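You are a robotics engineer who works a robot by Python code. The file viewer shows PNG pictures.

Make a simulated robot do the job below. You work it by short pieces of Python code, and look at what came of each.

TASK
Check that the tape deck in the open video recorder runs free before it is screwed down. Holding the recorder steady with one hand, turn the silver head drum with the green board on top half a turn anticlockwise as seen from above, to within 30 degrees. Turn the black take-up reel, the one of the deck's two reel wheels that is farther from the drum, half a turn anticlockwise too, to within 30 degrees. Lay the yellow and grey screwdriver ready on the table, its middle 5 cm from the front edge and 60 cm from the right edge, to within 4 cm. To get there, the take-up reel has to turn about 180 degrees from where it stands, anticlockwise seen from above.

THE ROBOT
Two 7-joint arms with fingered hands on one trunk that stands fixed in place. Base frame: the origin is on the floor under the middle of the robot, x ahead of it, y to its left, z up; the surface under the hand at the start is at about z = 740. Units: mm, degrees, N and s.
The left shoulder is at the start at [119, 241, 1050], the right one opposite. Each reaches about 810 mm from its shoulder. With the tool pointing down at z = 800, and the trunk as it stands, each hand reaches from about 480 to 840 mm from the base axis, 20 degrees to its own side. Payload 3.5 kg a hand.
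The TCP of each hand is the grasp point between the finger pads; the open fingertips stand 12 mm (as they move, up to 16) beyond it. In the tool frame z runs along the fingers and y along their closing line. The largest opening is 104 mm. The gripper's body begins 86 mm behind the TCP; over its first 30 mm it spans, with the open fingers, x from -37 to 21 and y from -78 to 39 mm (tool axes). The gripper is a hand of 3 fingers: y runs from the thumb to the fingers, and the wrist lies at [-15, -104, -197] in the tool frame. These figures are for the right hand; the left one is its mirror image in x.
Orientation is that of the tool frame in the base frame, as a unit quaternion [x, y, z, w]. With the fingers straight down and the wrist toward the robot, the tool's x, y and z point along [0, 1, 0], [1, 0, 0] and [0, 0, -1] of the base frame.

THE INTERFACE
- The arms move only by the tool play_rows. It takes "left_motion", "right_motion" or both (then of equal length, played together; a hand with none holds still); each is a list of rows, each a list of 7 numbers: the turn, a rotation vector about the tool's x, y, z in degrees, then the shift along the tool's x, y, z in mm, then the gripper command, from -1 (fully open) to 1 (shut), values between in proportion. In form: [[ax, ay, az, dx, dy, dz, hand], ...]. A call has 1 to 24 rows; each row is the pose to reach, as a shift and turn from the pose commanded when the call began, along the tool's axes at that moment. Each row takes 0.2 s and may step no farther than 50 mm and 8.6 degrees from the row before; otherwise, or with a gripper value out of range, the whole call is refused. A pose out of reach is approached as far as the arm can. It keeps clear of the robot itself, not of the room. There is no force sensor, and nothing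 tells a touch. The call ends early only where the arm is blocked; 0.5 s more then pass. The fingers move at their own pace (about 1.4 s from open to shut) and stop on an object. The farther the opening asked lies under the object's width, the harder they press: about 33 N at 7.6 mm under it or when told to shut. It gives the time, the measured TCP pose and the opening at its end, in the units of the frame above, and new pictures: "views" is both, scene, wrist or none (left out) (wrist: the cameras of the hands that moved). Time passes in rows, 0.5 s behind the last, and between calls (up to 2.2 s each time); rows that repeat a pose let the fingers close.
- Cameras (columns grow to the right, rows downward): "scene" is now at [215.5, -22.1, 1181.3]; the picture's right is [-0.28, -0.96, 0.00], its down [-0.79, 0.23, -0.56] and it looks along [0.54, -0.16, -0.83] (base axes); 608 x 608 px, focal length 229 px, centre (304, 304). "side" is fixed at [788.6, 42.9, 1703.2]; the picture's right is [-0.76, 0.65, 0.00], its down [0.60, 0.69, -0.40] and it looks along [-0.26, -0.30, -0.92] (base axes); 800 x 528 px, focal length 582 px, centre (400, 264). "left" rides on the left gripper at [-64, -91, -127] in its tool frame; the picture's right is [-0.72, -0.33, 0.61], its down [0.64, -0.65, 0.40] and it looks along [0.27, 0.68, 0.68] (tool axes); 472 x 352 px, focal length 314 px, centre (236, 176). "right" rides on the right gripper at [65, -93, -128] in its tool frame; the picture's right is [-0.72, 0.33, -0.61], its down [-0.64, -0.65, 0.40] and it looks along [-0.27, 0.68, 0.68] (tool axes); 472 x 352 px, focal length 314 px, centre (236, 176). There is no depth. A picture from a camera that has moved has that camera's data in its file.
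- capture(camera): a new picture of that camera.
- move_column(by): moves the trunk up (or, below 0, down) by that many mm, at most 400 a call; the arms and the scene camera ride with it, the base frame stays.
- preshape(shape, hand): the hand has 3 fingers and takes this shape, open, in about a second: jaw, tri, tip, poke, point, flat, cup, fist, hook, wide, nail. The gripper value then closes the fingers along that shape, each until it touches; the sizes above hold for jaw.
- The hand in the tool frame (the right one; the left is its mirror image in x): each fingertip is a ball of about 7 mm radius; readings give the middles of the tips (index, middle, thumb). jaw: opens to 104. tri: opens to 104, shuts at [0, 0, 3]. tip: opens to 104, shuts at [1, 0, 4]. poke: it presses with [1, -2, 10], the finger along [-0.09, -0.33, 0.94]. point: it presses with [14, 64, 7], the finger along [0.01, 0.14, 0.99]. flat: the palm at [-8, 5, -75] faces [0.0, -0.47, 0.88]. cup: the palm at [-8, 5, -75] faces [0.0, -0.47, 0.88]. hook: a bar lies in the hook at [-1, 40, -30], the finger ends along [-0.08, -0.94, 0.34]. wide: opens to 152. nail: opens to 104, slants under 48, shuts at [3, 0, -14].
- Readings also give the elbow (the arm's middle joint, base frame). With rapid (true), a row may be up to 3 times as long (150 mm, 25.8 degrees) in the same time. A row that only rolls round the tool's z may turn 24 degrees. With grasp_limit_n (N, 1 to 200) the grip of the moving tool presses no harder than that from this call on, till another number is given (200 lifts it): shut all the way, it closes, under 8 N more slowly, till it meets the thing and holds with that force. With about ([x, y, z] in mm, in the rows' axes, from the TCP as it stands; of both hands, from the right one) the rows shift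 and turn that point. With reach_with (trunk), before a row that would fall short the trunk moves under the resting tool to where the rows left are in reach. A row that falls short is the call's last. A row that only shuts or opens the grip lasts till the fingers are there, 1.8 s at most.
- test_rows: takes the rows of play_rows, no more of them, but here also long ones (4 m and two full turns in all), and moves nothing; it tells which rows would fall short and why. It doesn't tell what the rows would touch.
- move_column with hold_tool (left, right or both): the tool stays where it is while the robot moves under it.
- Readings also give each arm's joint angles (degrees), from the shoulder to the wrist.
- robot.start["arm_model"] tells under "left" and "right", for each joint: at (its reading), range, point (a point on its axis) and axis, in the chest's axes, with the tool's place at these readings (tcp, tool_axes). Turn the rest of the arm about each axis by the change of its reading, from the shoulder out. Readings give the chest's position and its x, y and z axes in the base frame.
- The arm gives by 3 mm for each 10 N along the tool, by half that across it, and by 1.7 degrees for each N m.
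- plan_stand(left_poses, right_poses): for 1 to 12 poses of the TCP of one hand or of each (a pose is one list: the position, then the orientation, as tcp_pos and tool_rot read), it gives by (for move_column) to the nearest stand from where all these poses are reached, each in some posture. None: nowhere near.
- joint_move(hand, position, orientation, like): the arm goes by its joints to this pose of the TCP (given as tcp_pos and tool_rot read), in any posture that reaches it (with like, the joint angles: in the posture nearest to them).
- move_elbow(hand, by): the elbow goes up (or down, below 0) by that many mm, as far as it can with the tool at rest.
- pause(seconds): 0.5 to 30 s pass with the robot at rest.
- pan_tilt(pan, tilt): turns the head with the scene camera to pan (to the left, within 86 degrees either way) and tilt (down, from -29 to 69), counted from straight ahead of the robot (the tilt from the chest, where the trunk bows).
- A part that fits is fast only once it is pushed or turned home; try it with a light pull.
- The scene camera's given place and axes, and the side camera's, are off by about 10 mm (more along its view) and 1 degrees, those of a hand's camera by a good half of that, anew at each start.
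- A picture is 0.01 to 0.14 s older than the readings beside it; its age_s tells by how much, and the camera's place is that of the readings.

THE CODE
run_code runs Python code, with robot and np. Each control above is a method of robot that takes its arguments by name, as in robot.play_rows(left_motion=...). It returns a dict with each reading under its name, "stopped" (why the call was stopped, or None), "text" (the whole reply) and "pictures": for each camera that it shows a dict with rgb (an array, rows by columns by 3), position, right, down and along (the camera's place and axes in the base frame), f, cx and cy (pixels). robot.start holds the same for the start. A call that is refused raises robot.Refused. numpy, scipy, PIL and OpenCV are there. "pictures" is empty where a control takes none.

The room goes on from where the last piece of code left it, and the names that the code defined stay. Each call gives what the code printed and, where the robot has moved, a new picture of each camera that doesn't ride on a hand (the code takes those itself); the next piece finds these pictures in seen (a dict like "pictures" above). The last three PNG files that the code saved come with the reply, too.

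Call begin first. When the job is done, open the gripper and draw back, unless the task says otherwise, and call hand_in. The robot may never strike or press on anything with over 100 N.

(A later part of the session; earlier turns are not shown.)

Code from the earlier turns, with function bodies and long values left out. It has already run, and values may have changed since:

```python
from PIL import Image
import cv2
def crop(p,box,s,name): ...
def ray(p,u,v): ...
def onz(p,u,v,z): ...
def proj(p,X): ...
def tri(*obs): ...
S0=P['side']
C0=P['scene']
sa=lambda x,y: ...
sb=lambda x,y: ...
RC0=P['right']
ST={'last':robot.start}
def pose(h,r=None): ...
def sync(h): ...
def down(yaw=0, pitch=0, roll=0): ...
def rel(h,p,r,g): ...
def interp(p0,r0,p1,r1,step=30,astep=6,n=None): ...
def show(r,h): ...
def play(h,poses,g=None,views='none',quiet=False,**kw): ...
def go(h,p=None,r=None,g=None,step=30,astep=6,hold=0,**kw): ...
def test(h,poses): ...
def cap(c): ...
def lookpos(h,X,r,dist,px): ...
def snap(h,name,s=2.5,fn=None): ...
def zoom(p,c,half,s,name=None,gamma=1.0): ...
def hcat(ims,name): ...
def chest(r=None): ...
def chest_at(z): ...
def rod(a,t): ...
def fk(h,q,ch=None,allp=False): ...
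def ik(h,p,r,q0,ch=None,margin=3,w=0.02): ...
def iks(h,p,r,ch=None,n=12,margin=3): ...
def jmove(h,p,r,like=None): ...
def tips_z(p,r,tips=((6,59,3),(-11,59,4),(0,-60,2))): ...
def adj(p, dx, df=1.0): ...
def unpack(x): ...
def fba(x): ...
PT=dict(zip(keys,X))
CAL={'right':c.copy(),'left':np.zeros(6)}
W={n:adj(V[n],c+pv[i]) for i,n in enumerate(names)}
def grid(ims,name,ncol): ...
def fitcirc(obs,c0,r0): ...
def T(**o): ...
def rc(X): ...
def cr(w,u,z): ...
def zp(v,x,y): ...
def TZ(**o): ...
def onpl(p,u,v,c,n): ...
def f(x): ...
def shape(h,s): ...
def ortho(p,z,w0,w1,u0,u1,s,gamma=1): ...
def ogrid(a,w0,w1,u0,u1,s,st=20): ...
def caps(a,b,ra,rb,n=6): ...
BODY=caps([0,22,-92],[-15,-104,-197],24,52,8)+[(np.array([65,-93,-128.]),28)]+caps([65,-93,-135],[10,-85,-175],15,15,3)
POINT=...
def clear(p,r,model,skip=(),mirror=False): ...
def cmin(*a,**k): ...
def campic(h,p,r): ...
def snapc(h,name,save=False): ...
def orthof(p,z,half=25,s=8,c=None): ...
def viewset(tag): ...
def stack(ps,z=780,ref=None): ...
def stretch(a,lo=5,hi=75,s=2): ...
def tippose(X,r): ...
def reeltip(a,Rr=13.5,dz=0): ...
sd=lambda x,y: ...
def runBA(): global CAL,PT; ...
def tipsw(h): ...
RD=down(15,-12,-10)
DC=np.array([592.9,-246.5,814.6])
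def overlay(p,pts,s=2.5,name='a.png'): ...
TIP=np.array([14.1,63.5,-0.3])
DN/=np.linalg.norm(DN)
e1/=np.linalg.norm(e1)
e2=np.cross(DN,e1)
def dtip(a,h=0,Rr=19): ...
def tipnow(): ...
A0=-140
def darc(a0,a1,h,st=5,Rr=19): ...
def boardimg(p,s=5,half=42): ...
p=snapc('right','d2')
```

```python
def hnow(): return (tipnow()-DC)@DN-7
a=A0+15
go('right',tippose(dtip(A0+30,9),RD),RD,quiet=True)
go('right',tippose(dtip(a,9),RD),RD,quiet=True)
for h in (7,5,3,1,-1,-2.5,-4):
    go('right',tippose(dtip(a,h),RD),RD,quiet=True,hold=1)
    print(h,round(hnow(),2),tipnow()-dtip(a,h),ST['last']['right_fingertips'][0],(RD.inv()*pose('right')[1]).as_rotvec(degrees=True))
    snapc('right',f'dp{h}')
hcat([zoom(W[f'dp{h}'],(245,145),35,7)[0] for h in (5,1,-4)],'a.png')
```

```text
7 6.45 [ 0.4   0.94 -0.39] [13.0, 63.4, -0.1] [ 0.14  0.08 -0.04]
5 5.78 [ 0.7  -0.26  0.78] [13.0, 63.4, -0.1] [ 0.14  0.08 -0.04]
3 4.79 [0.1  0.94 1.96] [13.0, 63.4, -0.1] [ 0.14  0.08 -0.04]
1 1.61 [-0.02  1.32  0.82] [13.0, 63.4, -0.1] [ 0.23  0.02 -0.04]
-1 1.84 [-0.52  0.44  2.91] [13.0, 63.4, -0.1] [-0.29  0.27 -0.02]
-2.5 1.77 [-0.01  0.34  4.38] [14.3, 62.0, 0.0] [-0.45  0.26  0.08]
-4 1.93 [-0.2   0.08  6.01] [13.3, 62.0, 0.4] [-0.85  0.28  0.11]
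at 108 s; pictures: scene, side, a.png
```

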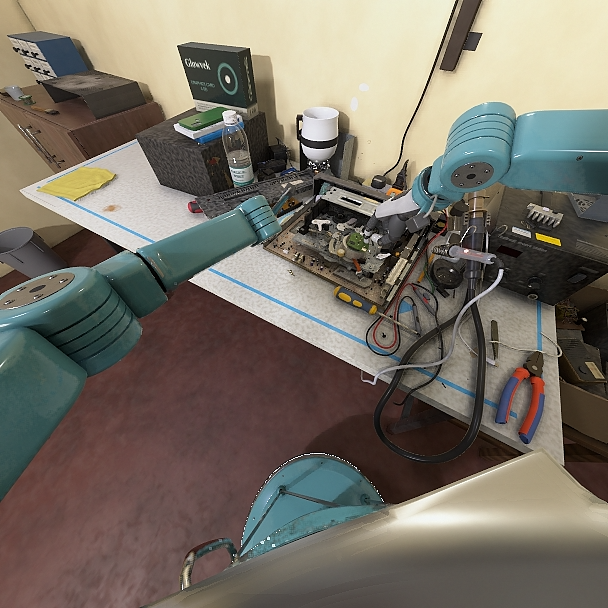

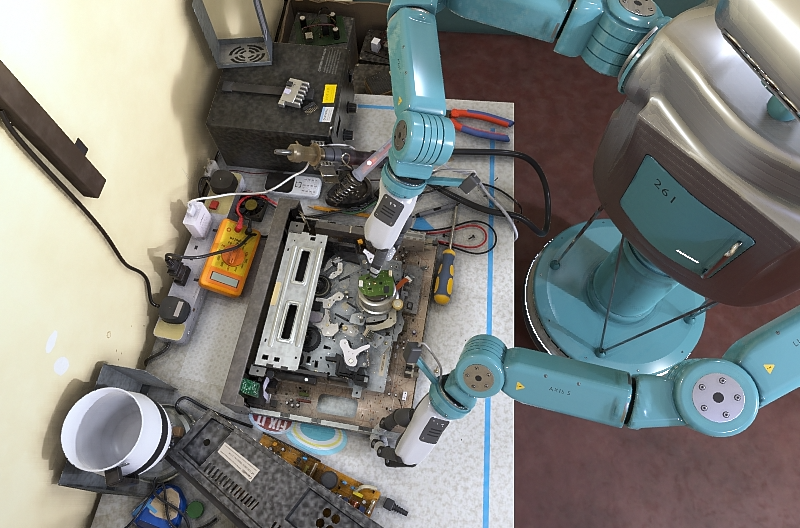

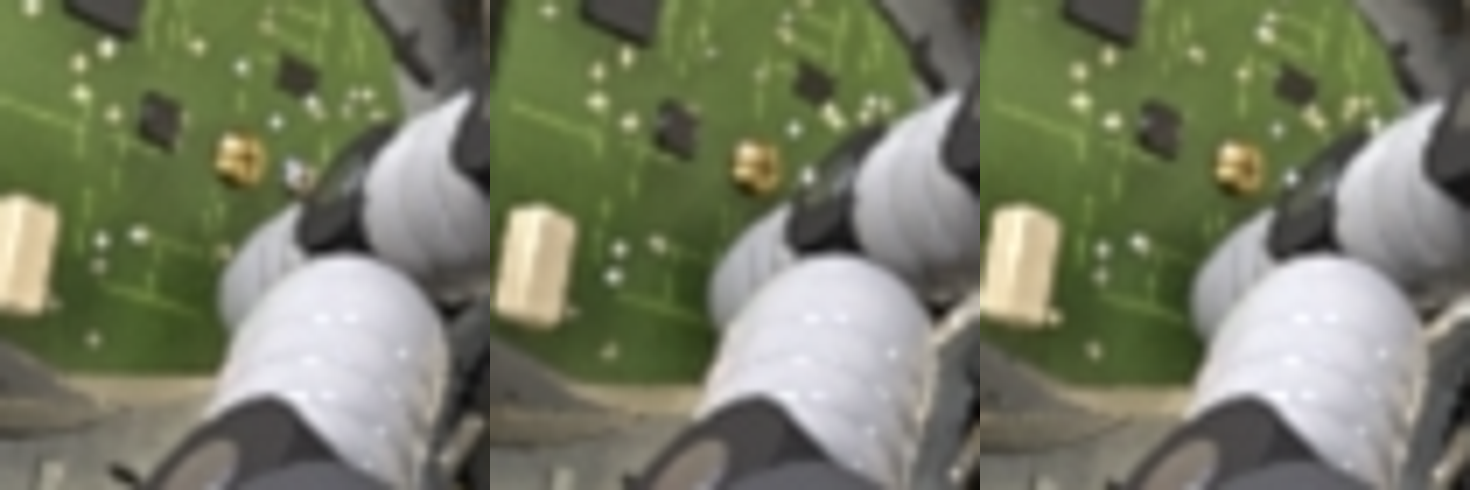

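```python
darc(a,a+25,-4)
print((RD.inv()*pose('right')[1]).as_rotvec(degrees=True))
p=snapc('right','d3')
hcat([Image.fromarray(boardimg(W[k])) for k in ('d0','dp-4','d3')],'b.png')
hcat([zoom(W[k],DC+[0,0,-15],60,6)[0] for k in ('d1','d3')],'a.png')
```

```text
-100 err [-0.56  0.33  5.91] [14.4, 63.3, 0.4] left [733.8, -71.6, 761.8] 3.2
[-0.96  0.34 -0.04]
at 109 s; pictures: scene, side, b.png, a.png
```

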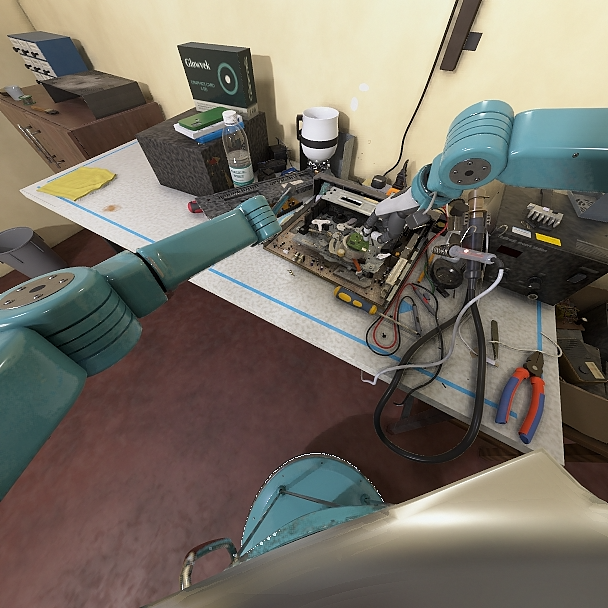

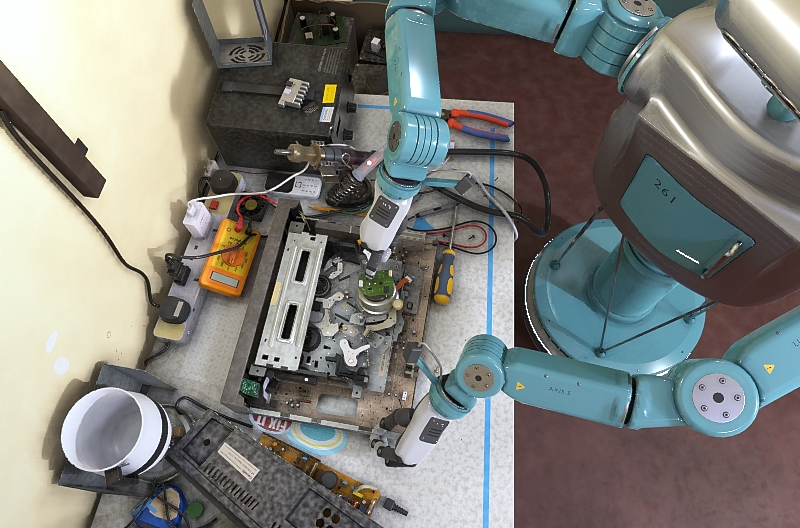

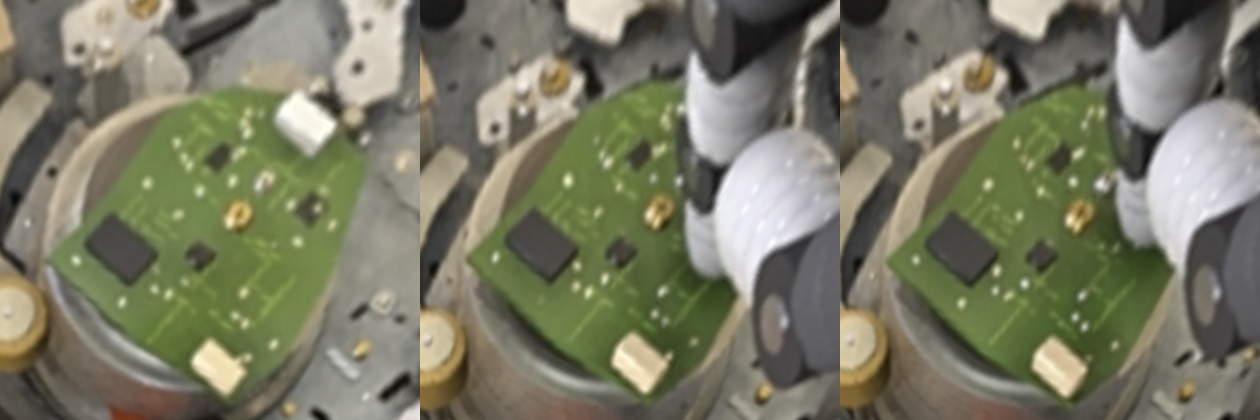

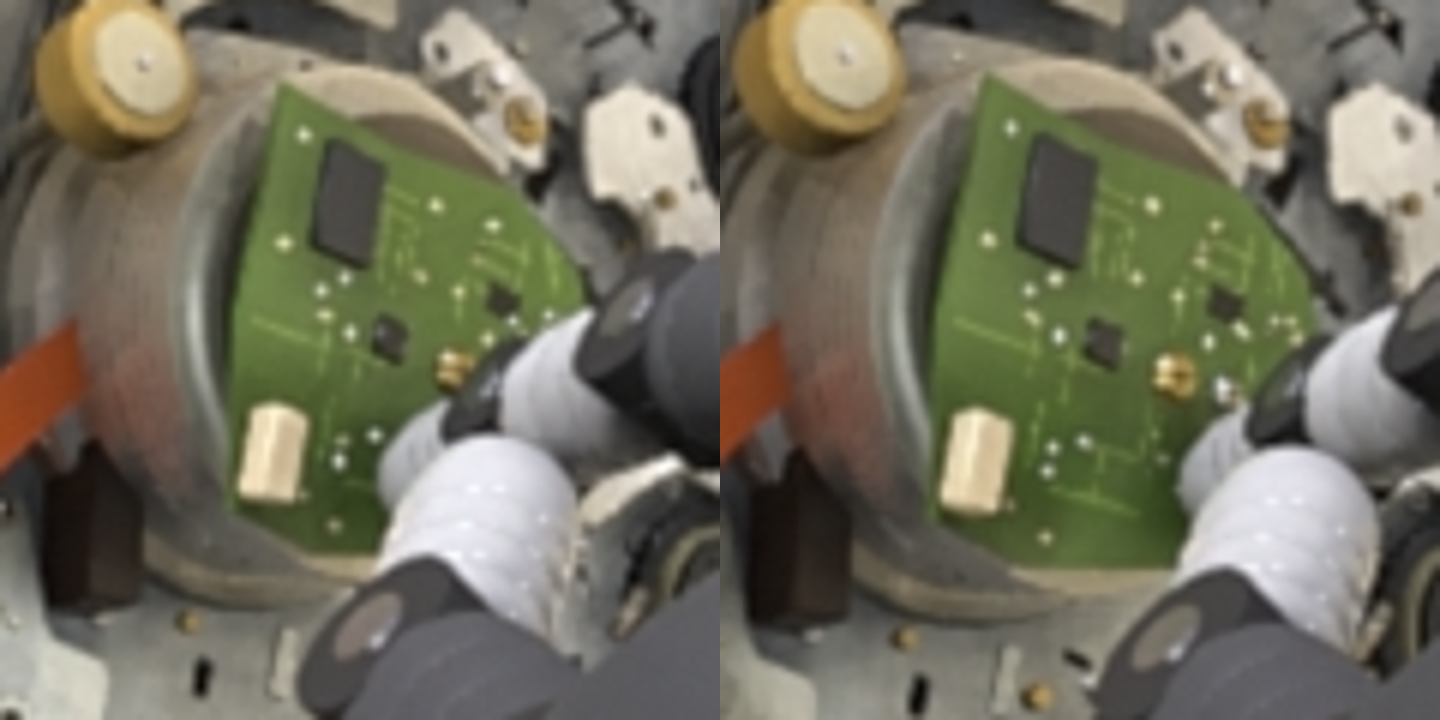

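```python
go('right',tippose(dtip(-100,10),RD),RD,step=5,quiet=True)
go('right',tippose(dtip(A0,5),RD),RD,hold=1,quiet=True); snapc('right','d4')
PD0=tippose(DC+[10,-25,75],RD)
go('right',PD0,RD,hold=2); snapc('right','d5')
def zs(p,X,half,s,lo=20,hi=220):
    im,o=zoom(p,X,half,s); a=np.array(im).astype(float); return Image.fromarray((np.clip((a-lo)/(hi-lo),0,1)*255).astype(np.uint8))
grid([zs(W[k],DC+[-5,0,-15],55,7,30,200) for k in ('d1','d4','d0','d5')],'a.png',2)
grid([zs(W[k],DC+[0,5,-18],50,7,30,220) for k in ('r4','r5','r6','l1')],'b.png',2)
```

```text
right t 112.1 pos [ 545.2 -299.6  906.5] err [-1.74  1.32  1.59] aerr 0.2 open 96.0 J [125.8, 60.9, -101.3, 111.4, 79.8, -76.4, 32.7] stop None
at 112 s; pictures: scene, side, a.png, b.png
```

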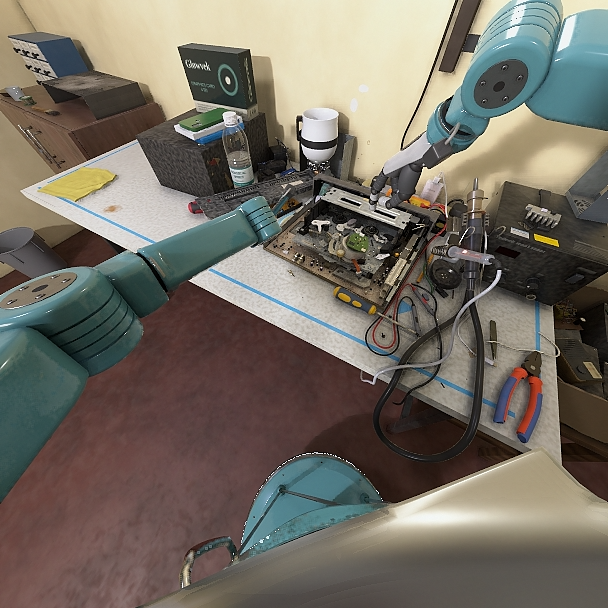

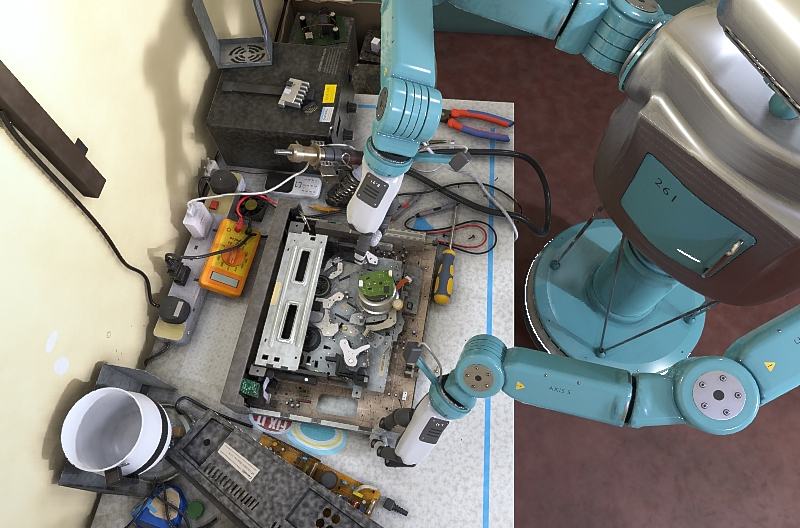

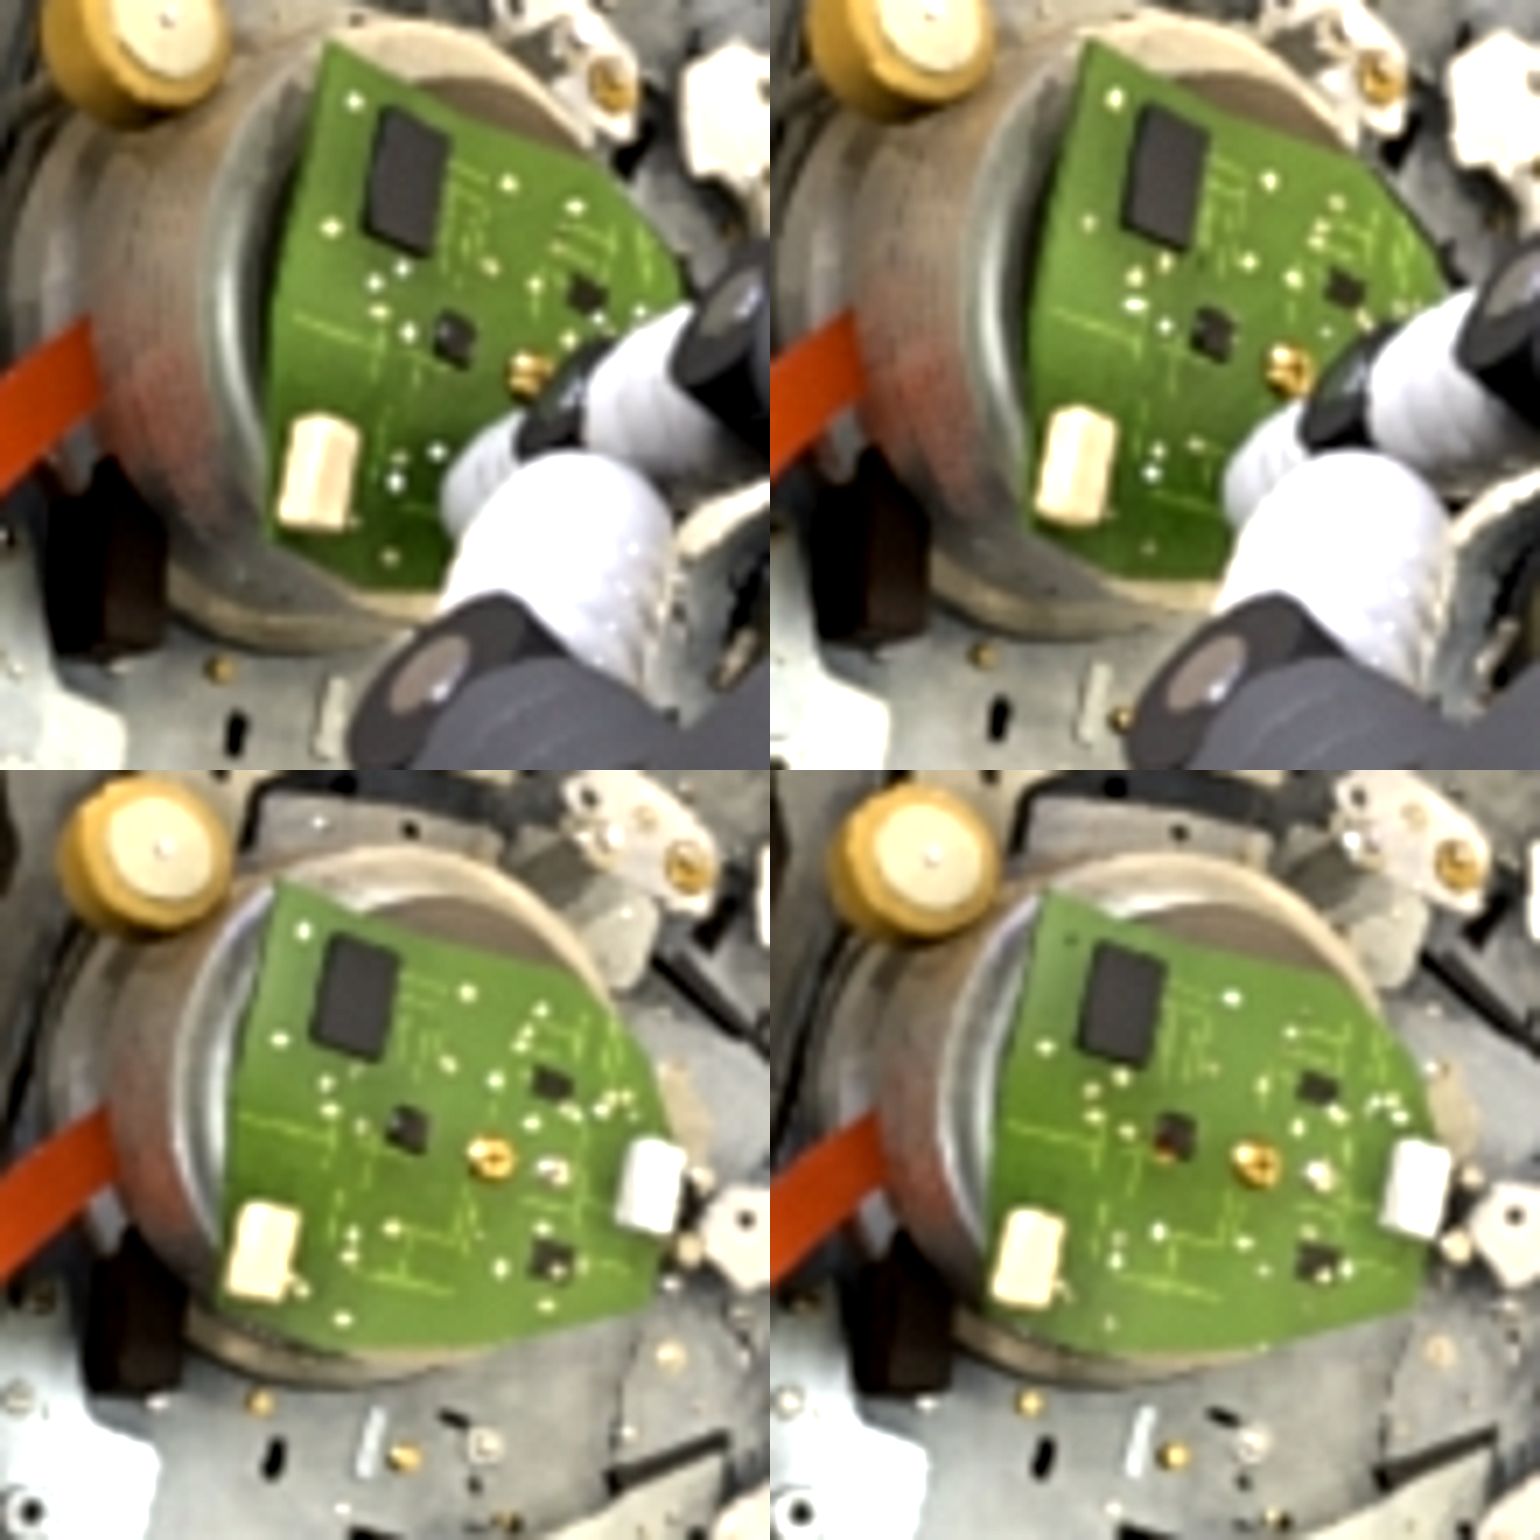

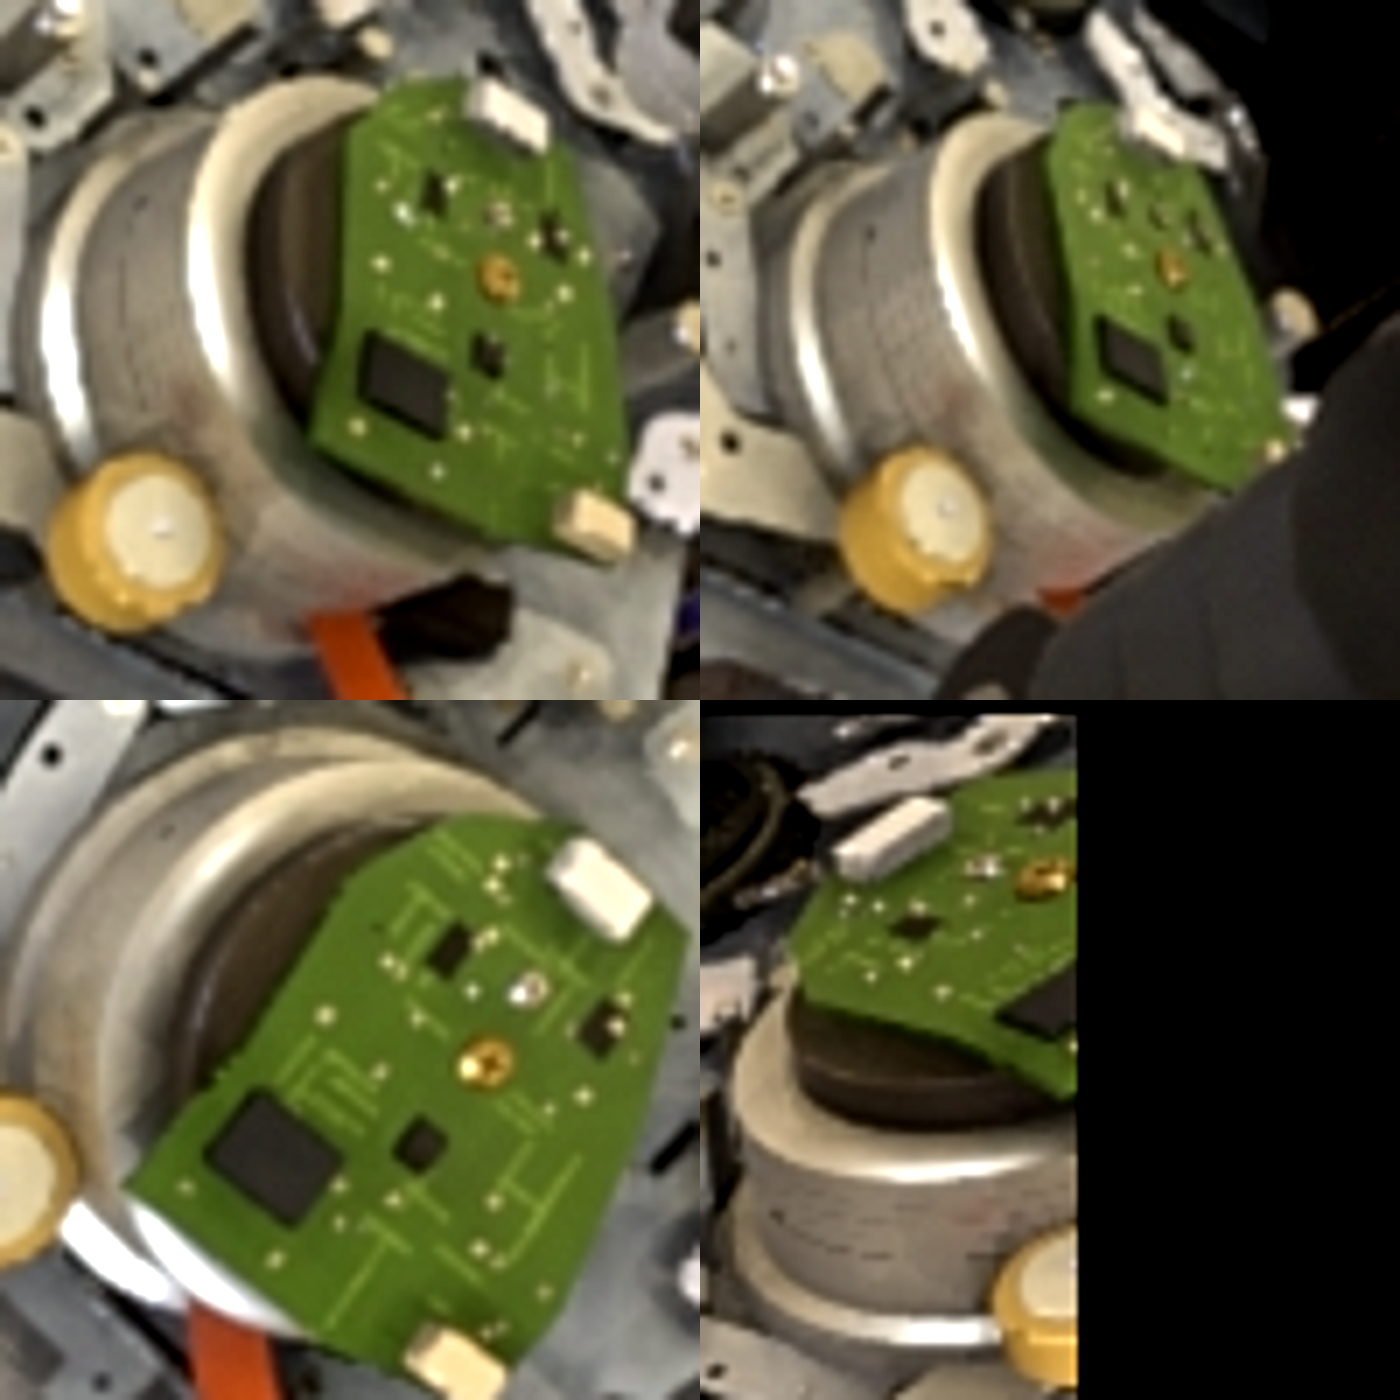

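```python
def zo(k,X,half,s,x,y):
    _,o=zoom(W[k],X,half,s); return (W[k],o[0]+x/s,o[1]+y/s)
Xc=DC+[0,5,-18]
dot,e=tri(zo('r4',Xc,50,7,138,205),zo('r5',Xc,50,7,172,233),zo('r6',Xc,50,7,168,130),zo('l1',Xc,50,7,78,516)); print(dot,e)
def cyl(X):
    d=np.array(X)-DC; return np.degrees(np.arctan2(d@e2,d@e1)),np.hypot(d@e1,d@e2),d@DN
print(cyl(dot))
def unwrap(p,Rr=32,a0=-180,a1=180,h0=-34,h1=-6,s=3,sh=6):
    hh,aa=np.meshgrid(np.arange(h1,h0,-1/sh),np.radians(np.arange(a0,a1,1/s)),indexing='ij')
    N=np.cos(aa)[...,None]*e1+np.sin(aa)[...,None]*e2
    X=DC+Rr*N+hh[...,None]*DN-p['position']
    d=X@p['along']; mx=p['cx']+p['f']*(X@p['right'])/d-0.5; my=p['cy']+p['f']*(X@p['down'])/d-0.5
    im=cv2.remap(p['rgb'],mx.astype(np.float32),my.astype(np.float32),cv2.INTER_CUBIC).astype(float)
    im[(X*N).sum(-1)>0]=0; return np.clip((im-40)*1.7,0,255).astype(np.uint8)
def lab(a,t,a0=-180,s=3):
    a=a.copy(); cv2.putText(a,t,(3,14),0,0.5,(0,255,255),1)
    for g in range(a0,a0+360,30): cv2.putText(a,'|'+str(g),((g-a0)*s,a.shape[0]-3),0,0.4,(0,255,0),1)
    return a
Image.fromarray(np.vstack([lab(unwrap(W[k],a0=0,a1=360,s=4),k,0,4) for k in ('r4','r5','l1','r1','r7','d1','d3','d4')])).save('a.png')
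```

```text
[ 618.43 -221.98  797.81] [0.3, 0.4, 0.1, 0.2]
(np.float64(41.57730414594857), np.float64(32.73203022110318), np.float64(-21.531094250310893))
at 112 s; pictures: a.png
```

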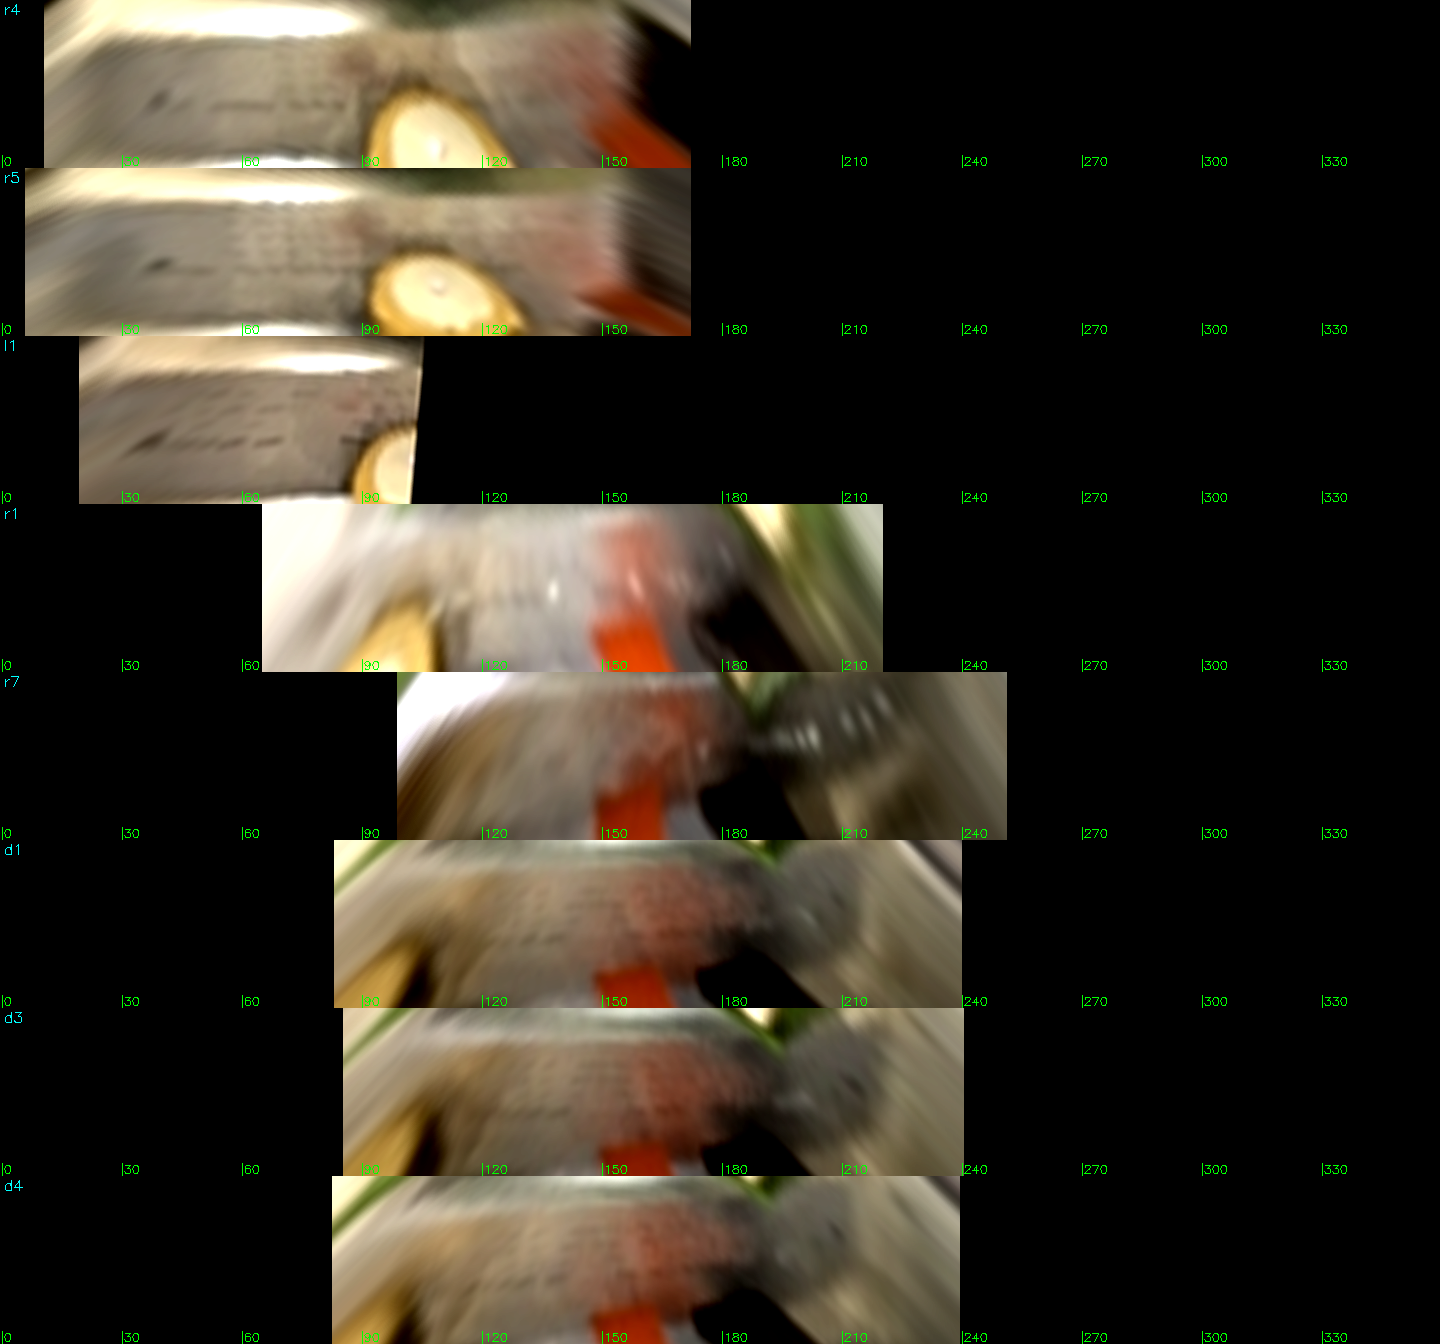

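```python
for nm,o in {'beige post':dict(r7=(410,574),r8=(313,557),r2=(486,463),r1=(435,515),r6=(589,656),d0=(446,529)),'brass pin':dict(r7=(361,545),r2=(416,454),d0=(406,485),r8=(303,525)),'screw':dict(r7=(391,536),r2=(432,427),d0=(436,481)),'post':dict(r7=(210,586),r2=(342,576),d0=(272,504),d1=(443,487),r8=(158,472))}.items():
    x,e=T(**o); print(nm,x,np.round(cyl(x),1),e)
# board outline
for k,(x,y) in enumerate([(361,281),(348,345),(342,428),(387,445),(440,441),(498,428),(507,385),(472,318),(420,305)]):
    print(np.round(cyl(onpl(W['d0'],x/2.5,y/2.5,DC,DN)),1),end=' ')
print()
dot2,e=tri(zo('d1',DC+[-5,0,-15],55,7,242,573),zo('d4',DC+[-5,0,-15],55,7,235,563)); 
def circ(Rr,h,a0=0,a1=360): return [DC+Rr*(np.cos(a)*e1+np.sin(a)*e2)+h*DN for a in np.radians(np.arange(a0,a1,10))]
ims=[]
for k in ('r4','d1','r7','r8','r2','l1'):
    im,o=zoom(W[k],DC+[0,0,-15],62,4.5); a=np.array(im)
    for pts,col in ((circ(32.5,-10),(255,0,0)),(circ(32.5,-23),(0,0,255))):
        for x in pts: cv2.circle(a,tuple(np.round((proj(W[k],x)-o)*4.5).astype(int).tolist()),1,col,-1)
    ims.append(Image.fromarray(a))
grid(ims,'a.png',3)
```

```text
beige post [ 576.11 -298.86  795.28] [-107.6   57.3  -10.4] [0.4, 0.1, 0.3, 0.4, 0.2, 0.7]
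brass pin [ 582.06 -282.76  774.29] [-106.7   43.7  -33.8] [0.6, 0.4, 0.8, 0.3]
screw [ 593.06 -287.76  774.53] [-91.8  46.8 -33.4] [0.2, 0.4, 0.6]
post [ 536.89 -261.37  777.97] [-160.7   61.1  -31.1] [0.5, 0.6, 0.7, 0.6, 0.2]
[108.1  34.2  -0. ] [144.   29.5  -0. ] [-174.7   38.     0. ] [-150.8   31.6   -0. ] [-113.7   26.     0. ] [-69.2  33.6   0. ] [-41.6  30.3  -0. ] [17.2 21.7 -0. ] [76.  18.7 -0. ]
at 112 s; pictures: a.png
```

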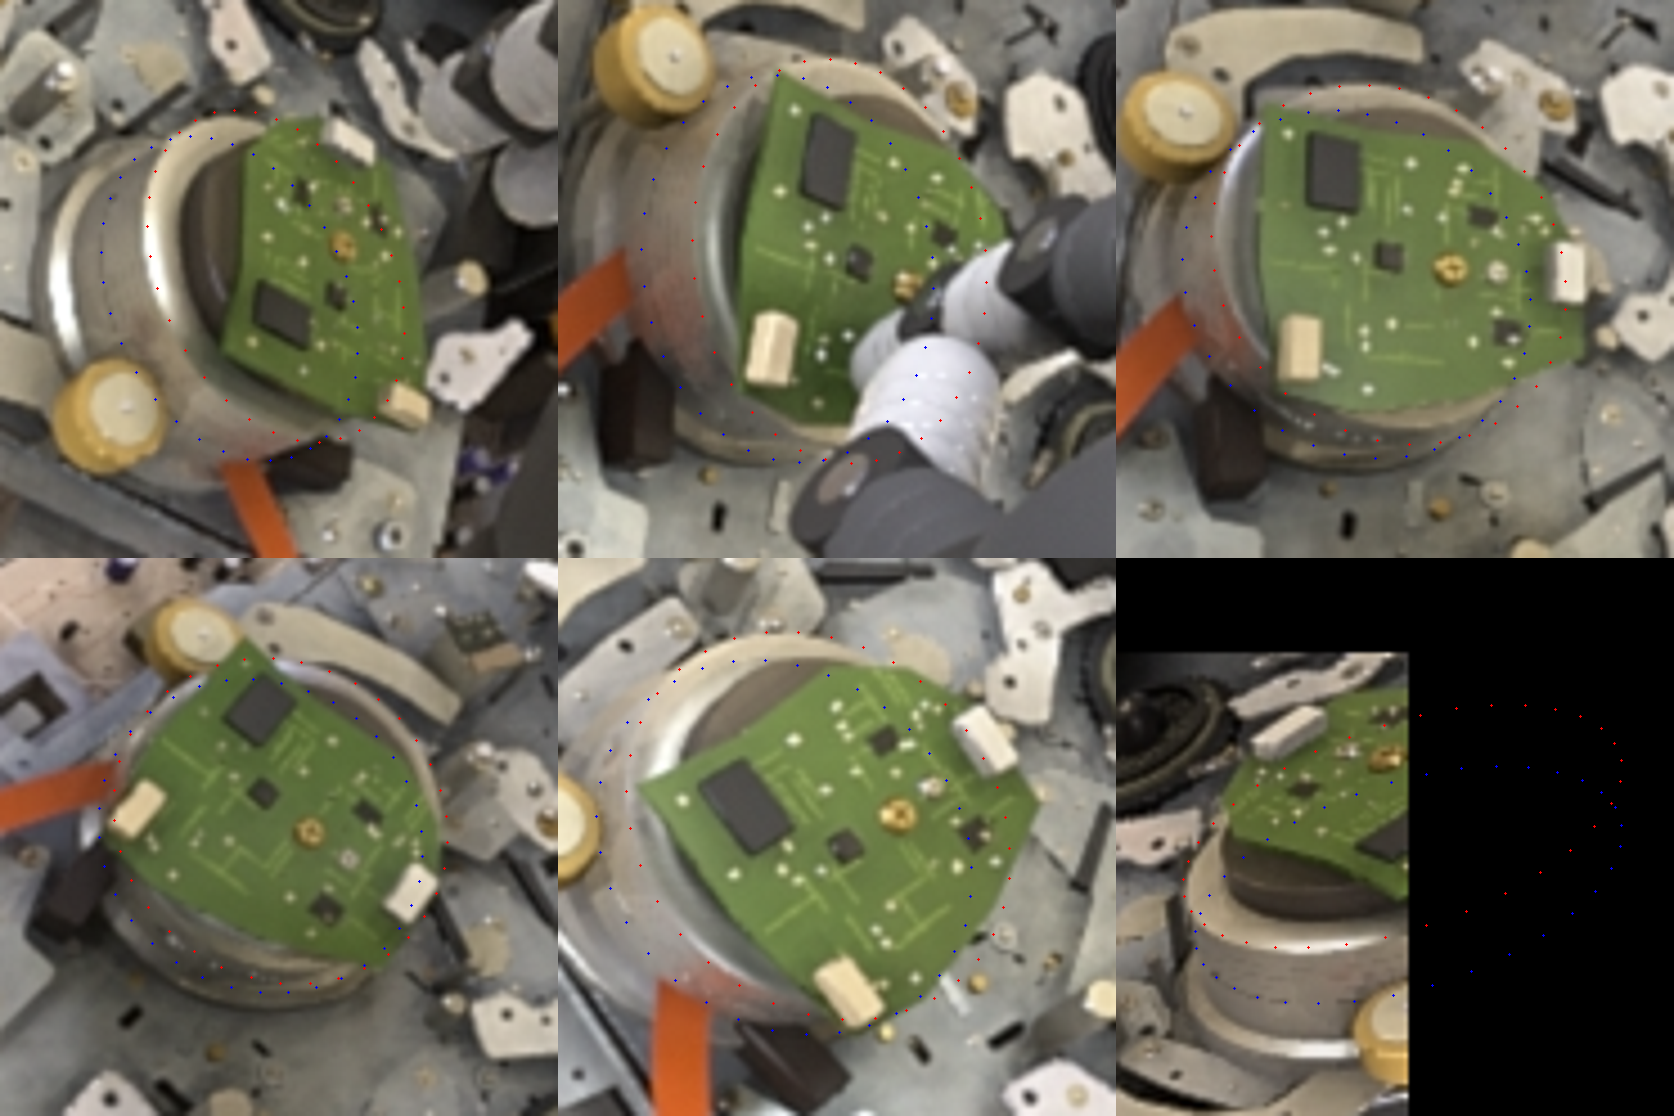

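```python
S0c=adj(S0,CAL['side']); RC0c=adj(RC0,CAL['right'])
print('gun tip',tri((S0c,275,152),(RC0c,262,215))); print('gun end',tri((S0c,385,160),(RC0c,110,330),(C0,474,290)))
print('iron end',tri((S0c,400,138),(RC0c,122,308))); print('iron collar',tri((S0c,358,174),(RC0c,154,262)))
print('rguide',[ (rc(x[0]),x[1]) for x in (T(r7=(436,657),r8=(293,660),d0=(490,612)),T(r7=(556,650),r8=(395,705),d0=(590,622)),T(r7=(413,592),r8=(312,583),d0=(447,545)))])
print('tuner',[ (rc(x[0]),x[1]) for x in (T(r7=(382,756),r8=(163,676),d0=(390,684),r2=(563,614)),)])
bo=np.array([[108,34.5],[144,30],[-174.7,38],[-150.8,31.6],[-113.7,26.5],[-69,33.6],[-41.6,30.3],[-10,27],[17,22],[76,19]])
bxy=np.c_[bo[:,1]*np.cos(np.radians(bo[:,0])),bo[:,1]*np.sin(np.radians(bo[:,0]))]
cloud=[]
for i in range(len(bxy)):
    for t in np.linspace(0,1,8):
        xy=bxy[i]*(1-t)+bxy[(i+1)%len(bxy)]*t
        for f_ in (1,0.7,0.4):
            for h in (-2,2): cloud.append(DC+f_*xy[0]*e1+f_*xy[1]*e2+h*DN)
for k in ('tconn','wconn'):
    for d in ([4,4,0],[-4,4,0],[4,-4,0],[-4,-4,0]): cloud.append(PT[k]+d+[0,0,1])
CL={'board':np.array(cloud),'post':np.array([[576.1+6*np.cos(a),-298.9+6*np.sin(a),z] for a in np.arange(0,6.28,.5) for z in (796,788)]),
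    'block':np.array([DC+r_*(np.cos(a)*e1+np.sin(a)*e2)-21*DN for a in np.radians([172,180,190]) for r_ in (36,42,48)])}
def clcloud(p,r,model):
    C=p+r.apply(np.array([c for c,_ in model])); rad=np.array([a for _,a in model])
    return {k:float(np.min(np.linalg.norm(C[:,None]-v[None],axis=2)-rad[:,None])) for k,v in CL.items()}
def dside(a,Rr=38.5,h=-14.5): return DC+Rr*(np.cos(np.radians(a))*e1+np.sin(np.radians(a))*e2)+DN*h
res=[]
for yaw in range(-40,51,15):
  for pit in range(-30,11,10):
    for rol in range(-10,41,10):
        r=down(yaw,pit,rol); best=(99,'')
        for a in (-145,-125,-107,-85):
            p=tippose(dside(a),r); o=clear(p,r,BODY+POINT,skip=('drum',)); o.update(clcloud(p,r,BODY+POINT)); kk=min(o,key=o.get); best=min(best,(round(o[kk],1),kk))
        res.append((best,yaw,pit,rol))
res.sort(key=lambda a:-a[0][0])
for c,yaw,pit,rol in res[:16]:
    r=down(yaw,pit,rol); q,er=ik('right',tippose(dside(-115),r),r,np.array(ST['last']['right_joint angles'])); pts=fk('right',q,allp=True)[2]
    print(c,yaw,pit,rol,round(er),q.round(),pts[3].round(),pts[5].round())
```

```text
gun tip (array([ 592.57, -493.63,  922.13]), [1.3, 1.3])
gun end (array([ 406.68, -436.76,  795.56]), [9.2, 8.3, 13.2])
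iron end (array([ 408.29, -401.75,  889.16]), [0.5, 0.5])
iron collar (array([ 487.55, -420.73,  835.69]), [0.1, 0.1])
rguide [(array([ -53.49, -168.17,  797.43]), [6.6, 3.0, 6.3]), (array([ -23.08, -165.91,  816.64]), [4.9, 1.9, 5.7]), (array([ -63.47, -145.5 ,  786.98]), [1.1, 0.4, 0.9])]
tuner [(array([ -78.14, -196.1 ,  799.26]), [0.4, 0.5, 0.4, 0.2])]
(3.1, 'board') -40 -20 20 0 [ 109.   66. -101.  123.   65.  -69.  112.] [ 268. -505. 1055.] [ 442. -288. 1016.]
(3.0, 'post') -25 -10 30 0 [ 104.   78. -104.  129.   50.  -49.  103.] [ 211. -529. 1042.] [ 400. -332.  977.]
(2.9, 'post') -40 -30 20 0 [ 114.   66. -104.  115.   81.  -67.  102.] [ 269. -504. 1065.] [ 472. -314. 1030.]
(2.9, 'board') -10 -30 30 0 [ 112.   71. -104.  105.  101.  -57.   56.] [ 244. -517. 1058.] [ 490. -389. 1013.]
(2.6, 'post') -25 -20 30 0 [ 109.   76. -105.  122.   71.  -51.   92.] [ 222. -526. 1051.] [ 430. -347.  998.]
(2.4, 'board') -25 -30 20 0 [ 114.   67. -105.  110.   89.  -65.   80.] [ 263. -507. 1066.] [ 485. -340. 1030.]
(2.4, 'guideR') -10 -20 30 0 [ 111.   76. -107.  114.   89.  -48.   62.] [ 220. -527. 1053.] [ 453. -382.  998.]
(2.2, 'board') -25 -20 20 0 [ 112.   70. -104.  120.   73.  -62.   89.] [ 249. -515. 1058.] [ 449. -323. 1016.]
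(2.1, 'guideR') -25 -30 30 0 [ 113.   72. -105.  113.   89.  -55.   82.] [ 237. -520. 1058.] [ 464. -362. 1013.]
(2.1, 'board') -25 -10 20 0 [ 107.   72. -103.  128.   54.  -61.   99.] [ 239. -519. 1047.] [ 415. -308.  996.]
(2.1, 'board') -25 0 20 0 [ 100.   73. -102.  133.   35.  -63.  108.] [ 234. -520. 1034.] [ 385. -294.  969.]
(2.0, 'post') -40 -20 30 0 [ 105.   72. -101.  127.   58.  -61.  119.] [ 241. -518. 1045.] [ 418. -306.  998.]
(1.8, 'board') -10 0 20 0 [ 104.   79. -106.  128.   46.  -46.   84.] [ 202. -532. 1042.] [ 396. -343.  969.]
(1.7, 'board') -40 -30 10 0 [ 116.   59. -104.  109.   85.  -75.   96.] [ 296. -485. 1076.] [ 498. -294. 1042.]
(1.5, 'guideR') 5 -30 40 0 [ 105.   70. -100.   93.  119.  -59.   30.] [ 248. -515. 1045.] [ 511. -434.  993.]
(1.4, 'board') -10 -10 20 0 [ 110.   76. -106.  122.   67.  -51.   73.] [ 219. -527. 1051.] [ 428. -349.  996.]
at 112 s; pictures: none, as the robot has not moved
```

```python
def dedge(a,d=0,ang=45):
    rad=np.cos(np.radians(a))*e1+np.sin(np.radians(a))*e2
    nrm=rad*np.cos(np.radians(ang))+DN*np.sin(np.radians(ang))
    return DC+32*rad-10*DN+nrm*(7+d)
def dnrm(a,ang=45):
    rad=np.cos(np.radians(a))*e1+np.sin(np.radians(a))*e2
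    return rad*np.cos(np.radians(ang))+DN*np.sin(np.radians(ang))
res=[]
for yaw in range(-10,51,15):
  for pit in range(-30,1,10):
    for rol in range(-20,21,10):
        r=down(yaw,pit,rol); best=(99,'')
        for a in (5,25,45,65,82):
            p=tippose(dedge(a,-1),r); o=clear(p,r,BODY+POINT,skip=('drum',)); o.update(clcloud(p,r,BODY+POINT)); kk=min(o,key=o.get); best=min(best,(round(o[kk],1),kk,a))
        res.append((best,yaw,pit,rol))
res.sort(key=lambda a:-a[0][0])
for c,yaw,pit,rol in res[:14]:
    r=down(yaw,pit,rol); q,er=ik('right',tippose(dedge(45),r),r,np.array(ST['last']['right_joint angles'])); pts=fk('right',q,allp=True)[2]
    print(c,yaw,pit,rol,round(er),q.round(),pts[3].round(),pts[5].round())
for a in (5,25,45,65,82):
    r=down(20,-20,0); p=tippose(dedge(a,-1),r); o=clear(p,r,BODY+POINT,skip=('drum',)); o.update(clcloud(p,r,BODY+POINT)); print(a,sorted([(round(v,1),k) for k,v in o.items()])[:3])
```

```text
(5.7, 'roller', 82) 5 0 0 0 [ 109.   60. -102.  120.   53.  -63.   66.] [ 294. -489. 1056.] [ 455. -264. 1012.]
(5.7, 'roller', 82) 20 0 0 0 [ 111.   64. -104.  115.   64.  -50.   41.] [ 276. -500. 1059.] [ 471. -305. 1012.]
(5.7, 'roller', 82) 20 0 10 0 [ 109.   66. -104.  110.   78.  -43.   32.] [ 266. -506. 1054.] [ 483. -337. 1004.]
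(5.7, 'roller', 82) 20 0 20 0 [ 105.   68. -101.  105.   94.  -38.   20.] [ 259. -509. 1045.] [ 494. -367.  990.]
(5.7, 'roller', 82) 35 0 20 0 [ 97.  63. -90.  91. 113. -49. -12.] [ 279. -497. 1028.] [ 536. -394.  990.]
(5.6, 'board', 5) 5 0 10 0 [ 108.   65. -102.  119.   58.  -52.   64.] [ 272. -502. 1051.] [ 458. -297. 1004.]
(5.6, 'roller', 82) 20 0 -10 0 [ 111.   61. -104.  119.   54.  -59.   47.] [ 291. -490. 1062.] [ 460. -272. 1014.]
(5.6, 'roller', 82) 35 0 0 0 [ 110.   65. -103.  106.   83.  -44.    9.] [ 274. -501. 1057.] [ 498. -340. 1012.]
(5.6, 'roller', 82) 35 0 10 0 [104.  65. -97.  99. 100. -45.  -3.] [ 275. -501. 1045.] [ 518. -368. 1004.]
(5.6, 'roller', 82) 50 0 0 0 [103.  62. -94.  95. 102. -49. -23.] [ 286. -494. 1043.] [ 534. -367. 1012.]
(5.6, 'roller', 82) 50 0 10 0 [ 98.  59. -87.  85. 113. -56. -30.] [ 297. -485. 1027.] [ 560. -389. 1004.]
(5.6, 'roller', 82) 50 0 20 0 [ 93.  55. -81.  74. 120. -65. -34.] [ 312. -471. 1012.] [ 584. -410.  990.]
(5.5, 'roller', 82) -10 -10 0 0 [ 114.   51. -102.  114.   65.  -75.   77.] [ 331. -457. 1075.] [ 485. -226. 1038.]
(5.5, 'roller', 82) -10 -10 10 0 [ 111.   57. -101.  115.   66.  -66.   79.] [ 307. -478. 1064.] [ 478. -259. 1030.]
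5 [(7.8, 'board'), (9.5, 'posts'), (30.5, 'head')]
25 [(9.3, 'posts'), (10.4, 'board'), (25.0, 'head')]
45 [(12.6, 'posts'), (13.5, 'board'), (19.1, 'roller')]
65 [(9.1, 'roller'), (13.3, 'board'), (21.2, 'posts')]
82 [(4.9, 'roller'), (8.6, 'board'), (29.7, 'posts')]
at 112 s; pictures: none, as the robot has not moved
```

```python
RE=down(20,-12,0)
def eerr(a,d):
    e=tipnow()-dedge(a,d); return f'a{a} d{d} normal err {e@dnrm(a):.1f} at d={d+e@dnrm(a):.1f} err {e} rot {(RE.inv()*pose("right")[1]).as_rotvec(degrees=True)} tip {ST["last"]["right_fingertips"][0]}'
go('right',tippose(dedge(5,8)+[0,0,35],RE),RE,step=20)
go('right',tippose(dedge(5,8),RE),RE,step=8,hold=1,quiet=True); print(eerr(5,8)); snapc('right','e0')
for d in (5,3,1,-1,-2.5):
    go('right',tippose(dedge(5,d),RE),RE,quiet=True,hold=1); print(eerr(5,d))
p=snapc('right','e1'); overlay(p,[])
```

```text
right t 113.2 pos [ 581.7 -277.5  866.3] err [0.04 0.25 0.54] aerr 0.4 open 96.0 J [117.8, 56.9, -101.4, 99.8, 85.9, -64.5, 24.4] stop None
a5 d8 normal err 1.4 at d=9.4 err [-1.2   1.16  3.  ] rot [ 0.03 -0.04 -0.22] tip [14.4, 63.3, 0.4]
a5 d5 normal err 0.9 at d=5.9 err [-0.87  0.1   1.97] rot [ 0.11  0.04 -0.32] tip [14.4, 63.3, 0.4]
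a5 d3 normal err 1.5 at d=4.5 err [ 0.62 -0.49  1.46] rot [ 0.1   0.05 -0.23] tip [14.4, 63.3, 0.4]
a5 d1 normal err 0.3 at d=1.3 err [-0.22 -0.37  0.52] rot [ 0.2  -0.01 -0.16] tip [14.4, 63.3, 0.4]
a5 d-1 normal err 2.1 at d=1.1 err [ 2.1  -0.09  0.93] rot [ 0.1   0.05 -0.23] tip [14.4, 63.3, 0.4]
a5 d-2.5 normal err -0.3 at d=-2.8 err [ 0.6   0.44 -0.86] rot [ 0.1   0.05 -0.23] tip [14.4, 63.3, 0.4]
at 117 s; pictures: scene, side, a.png
```

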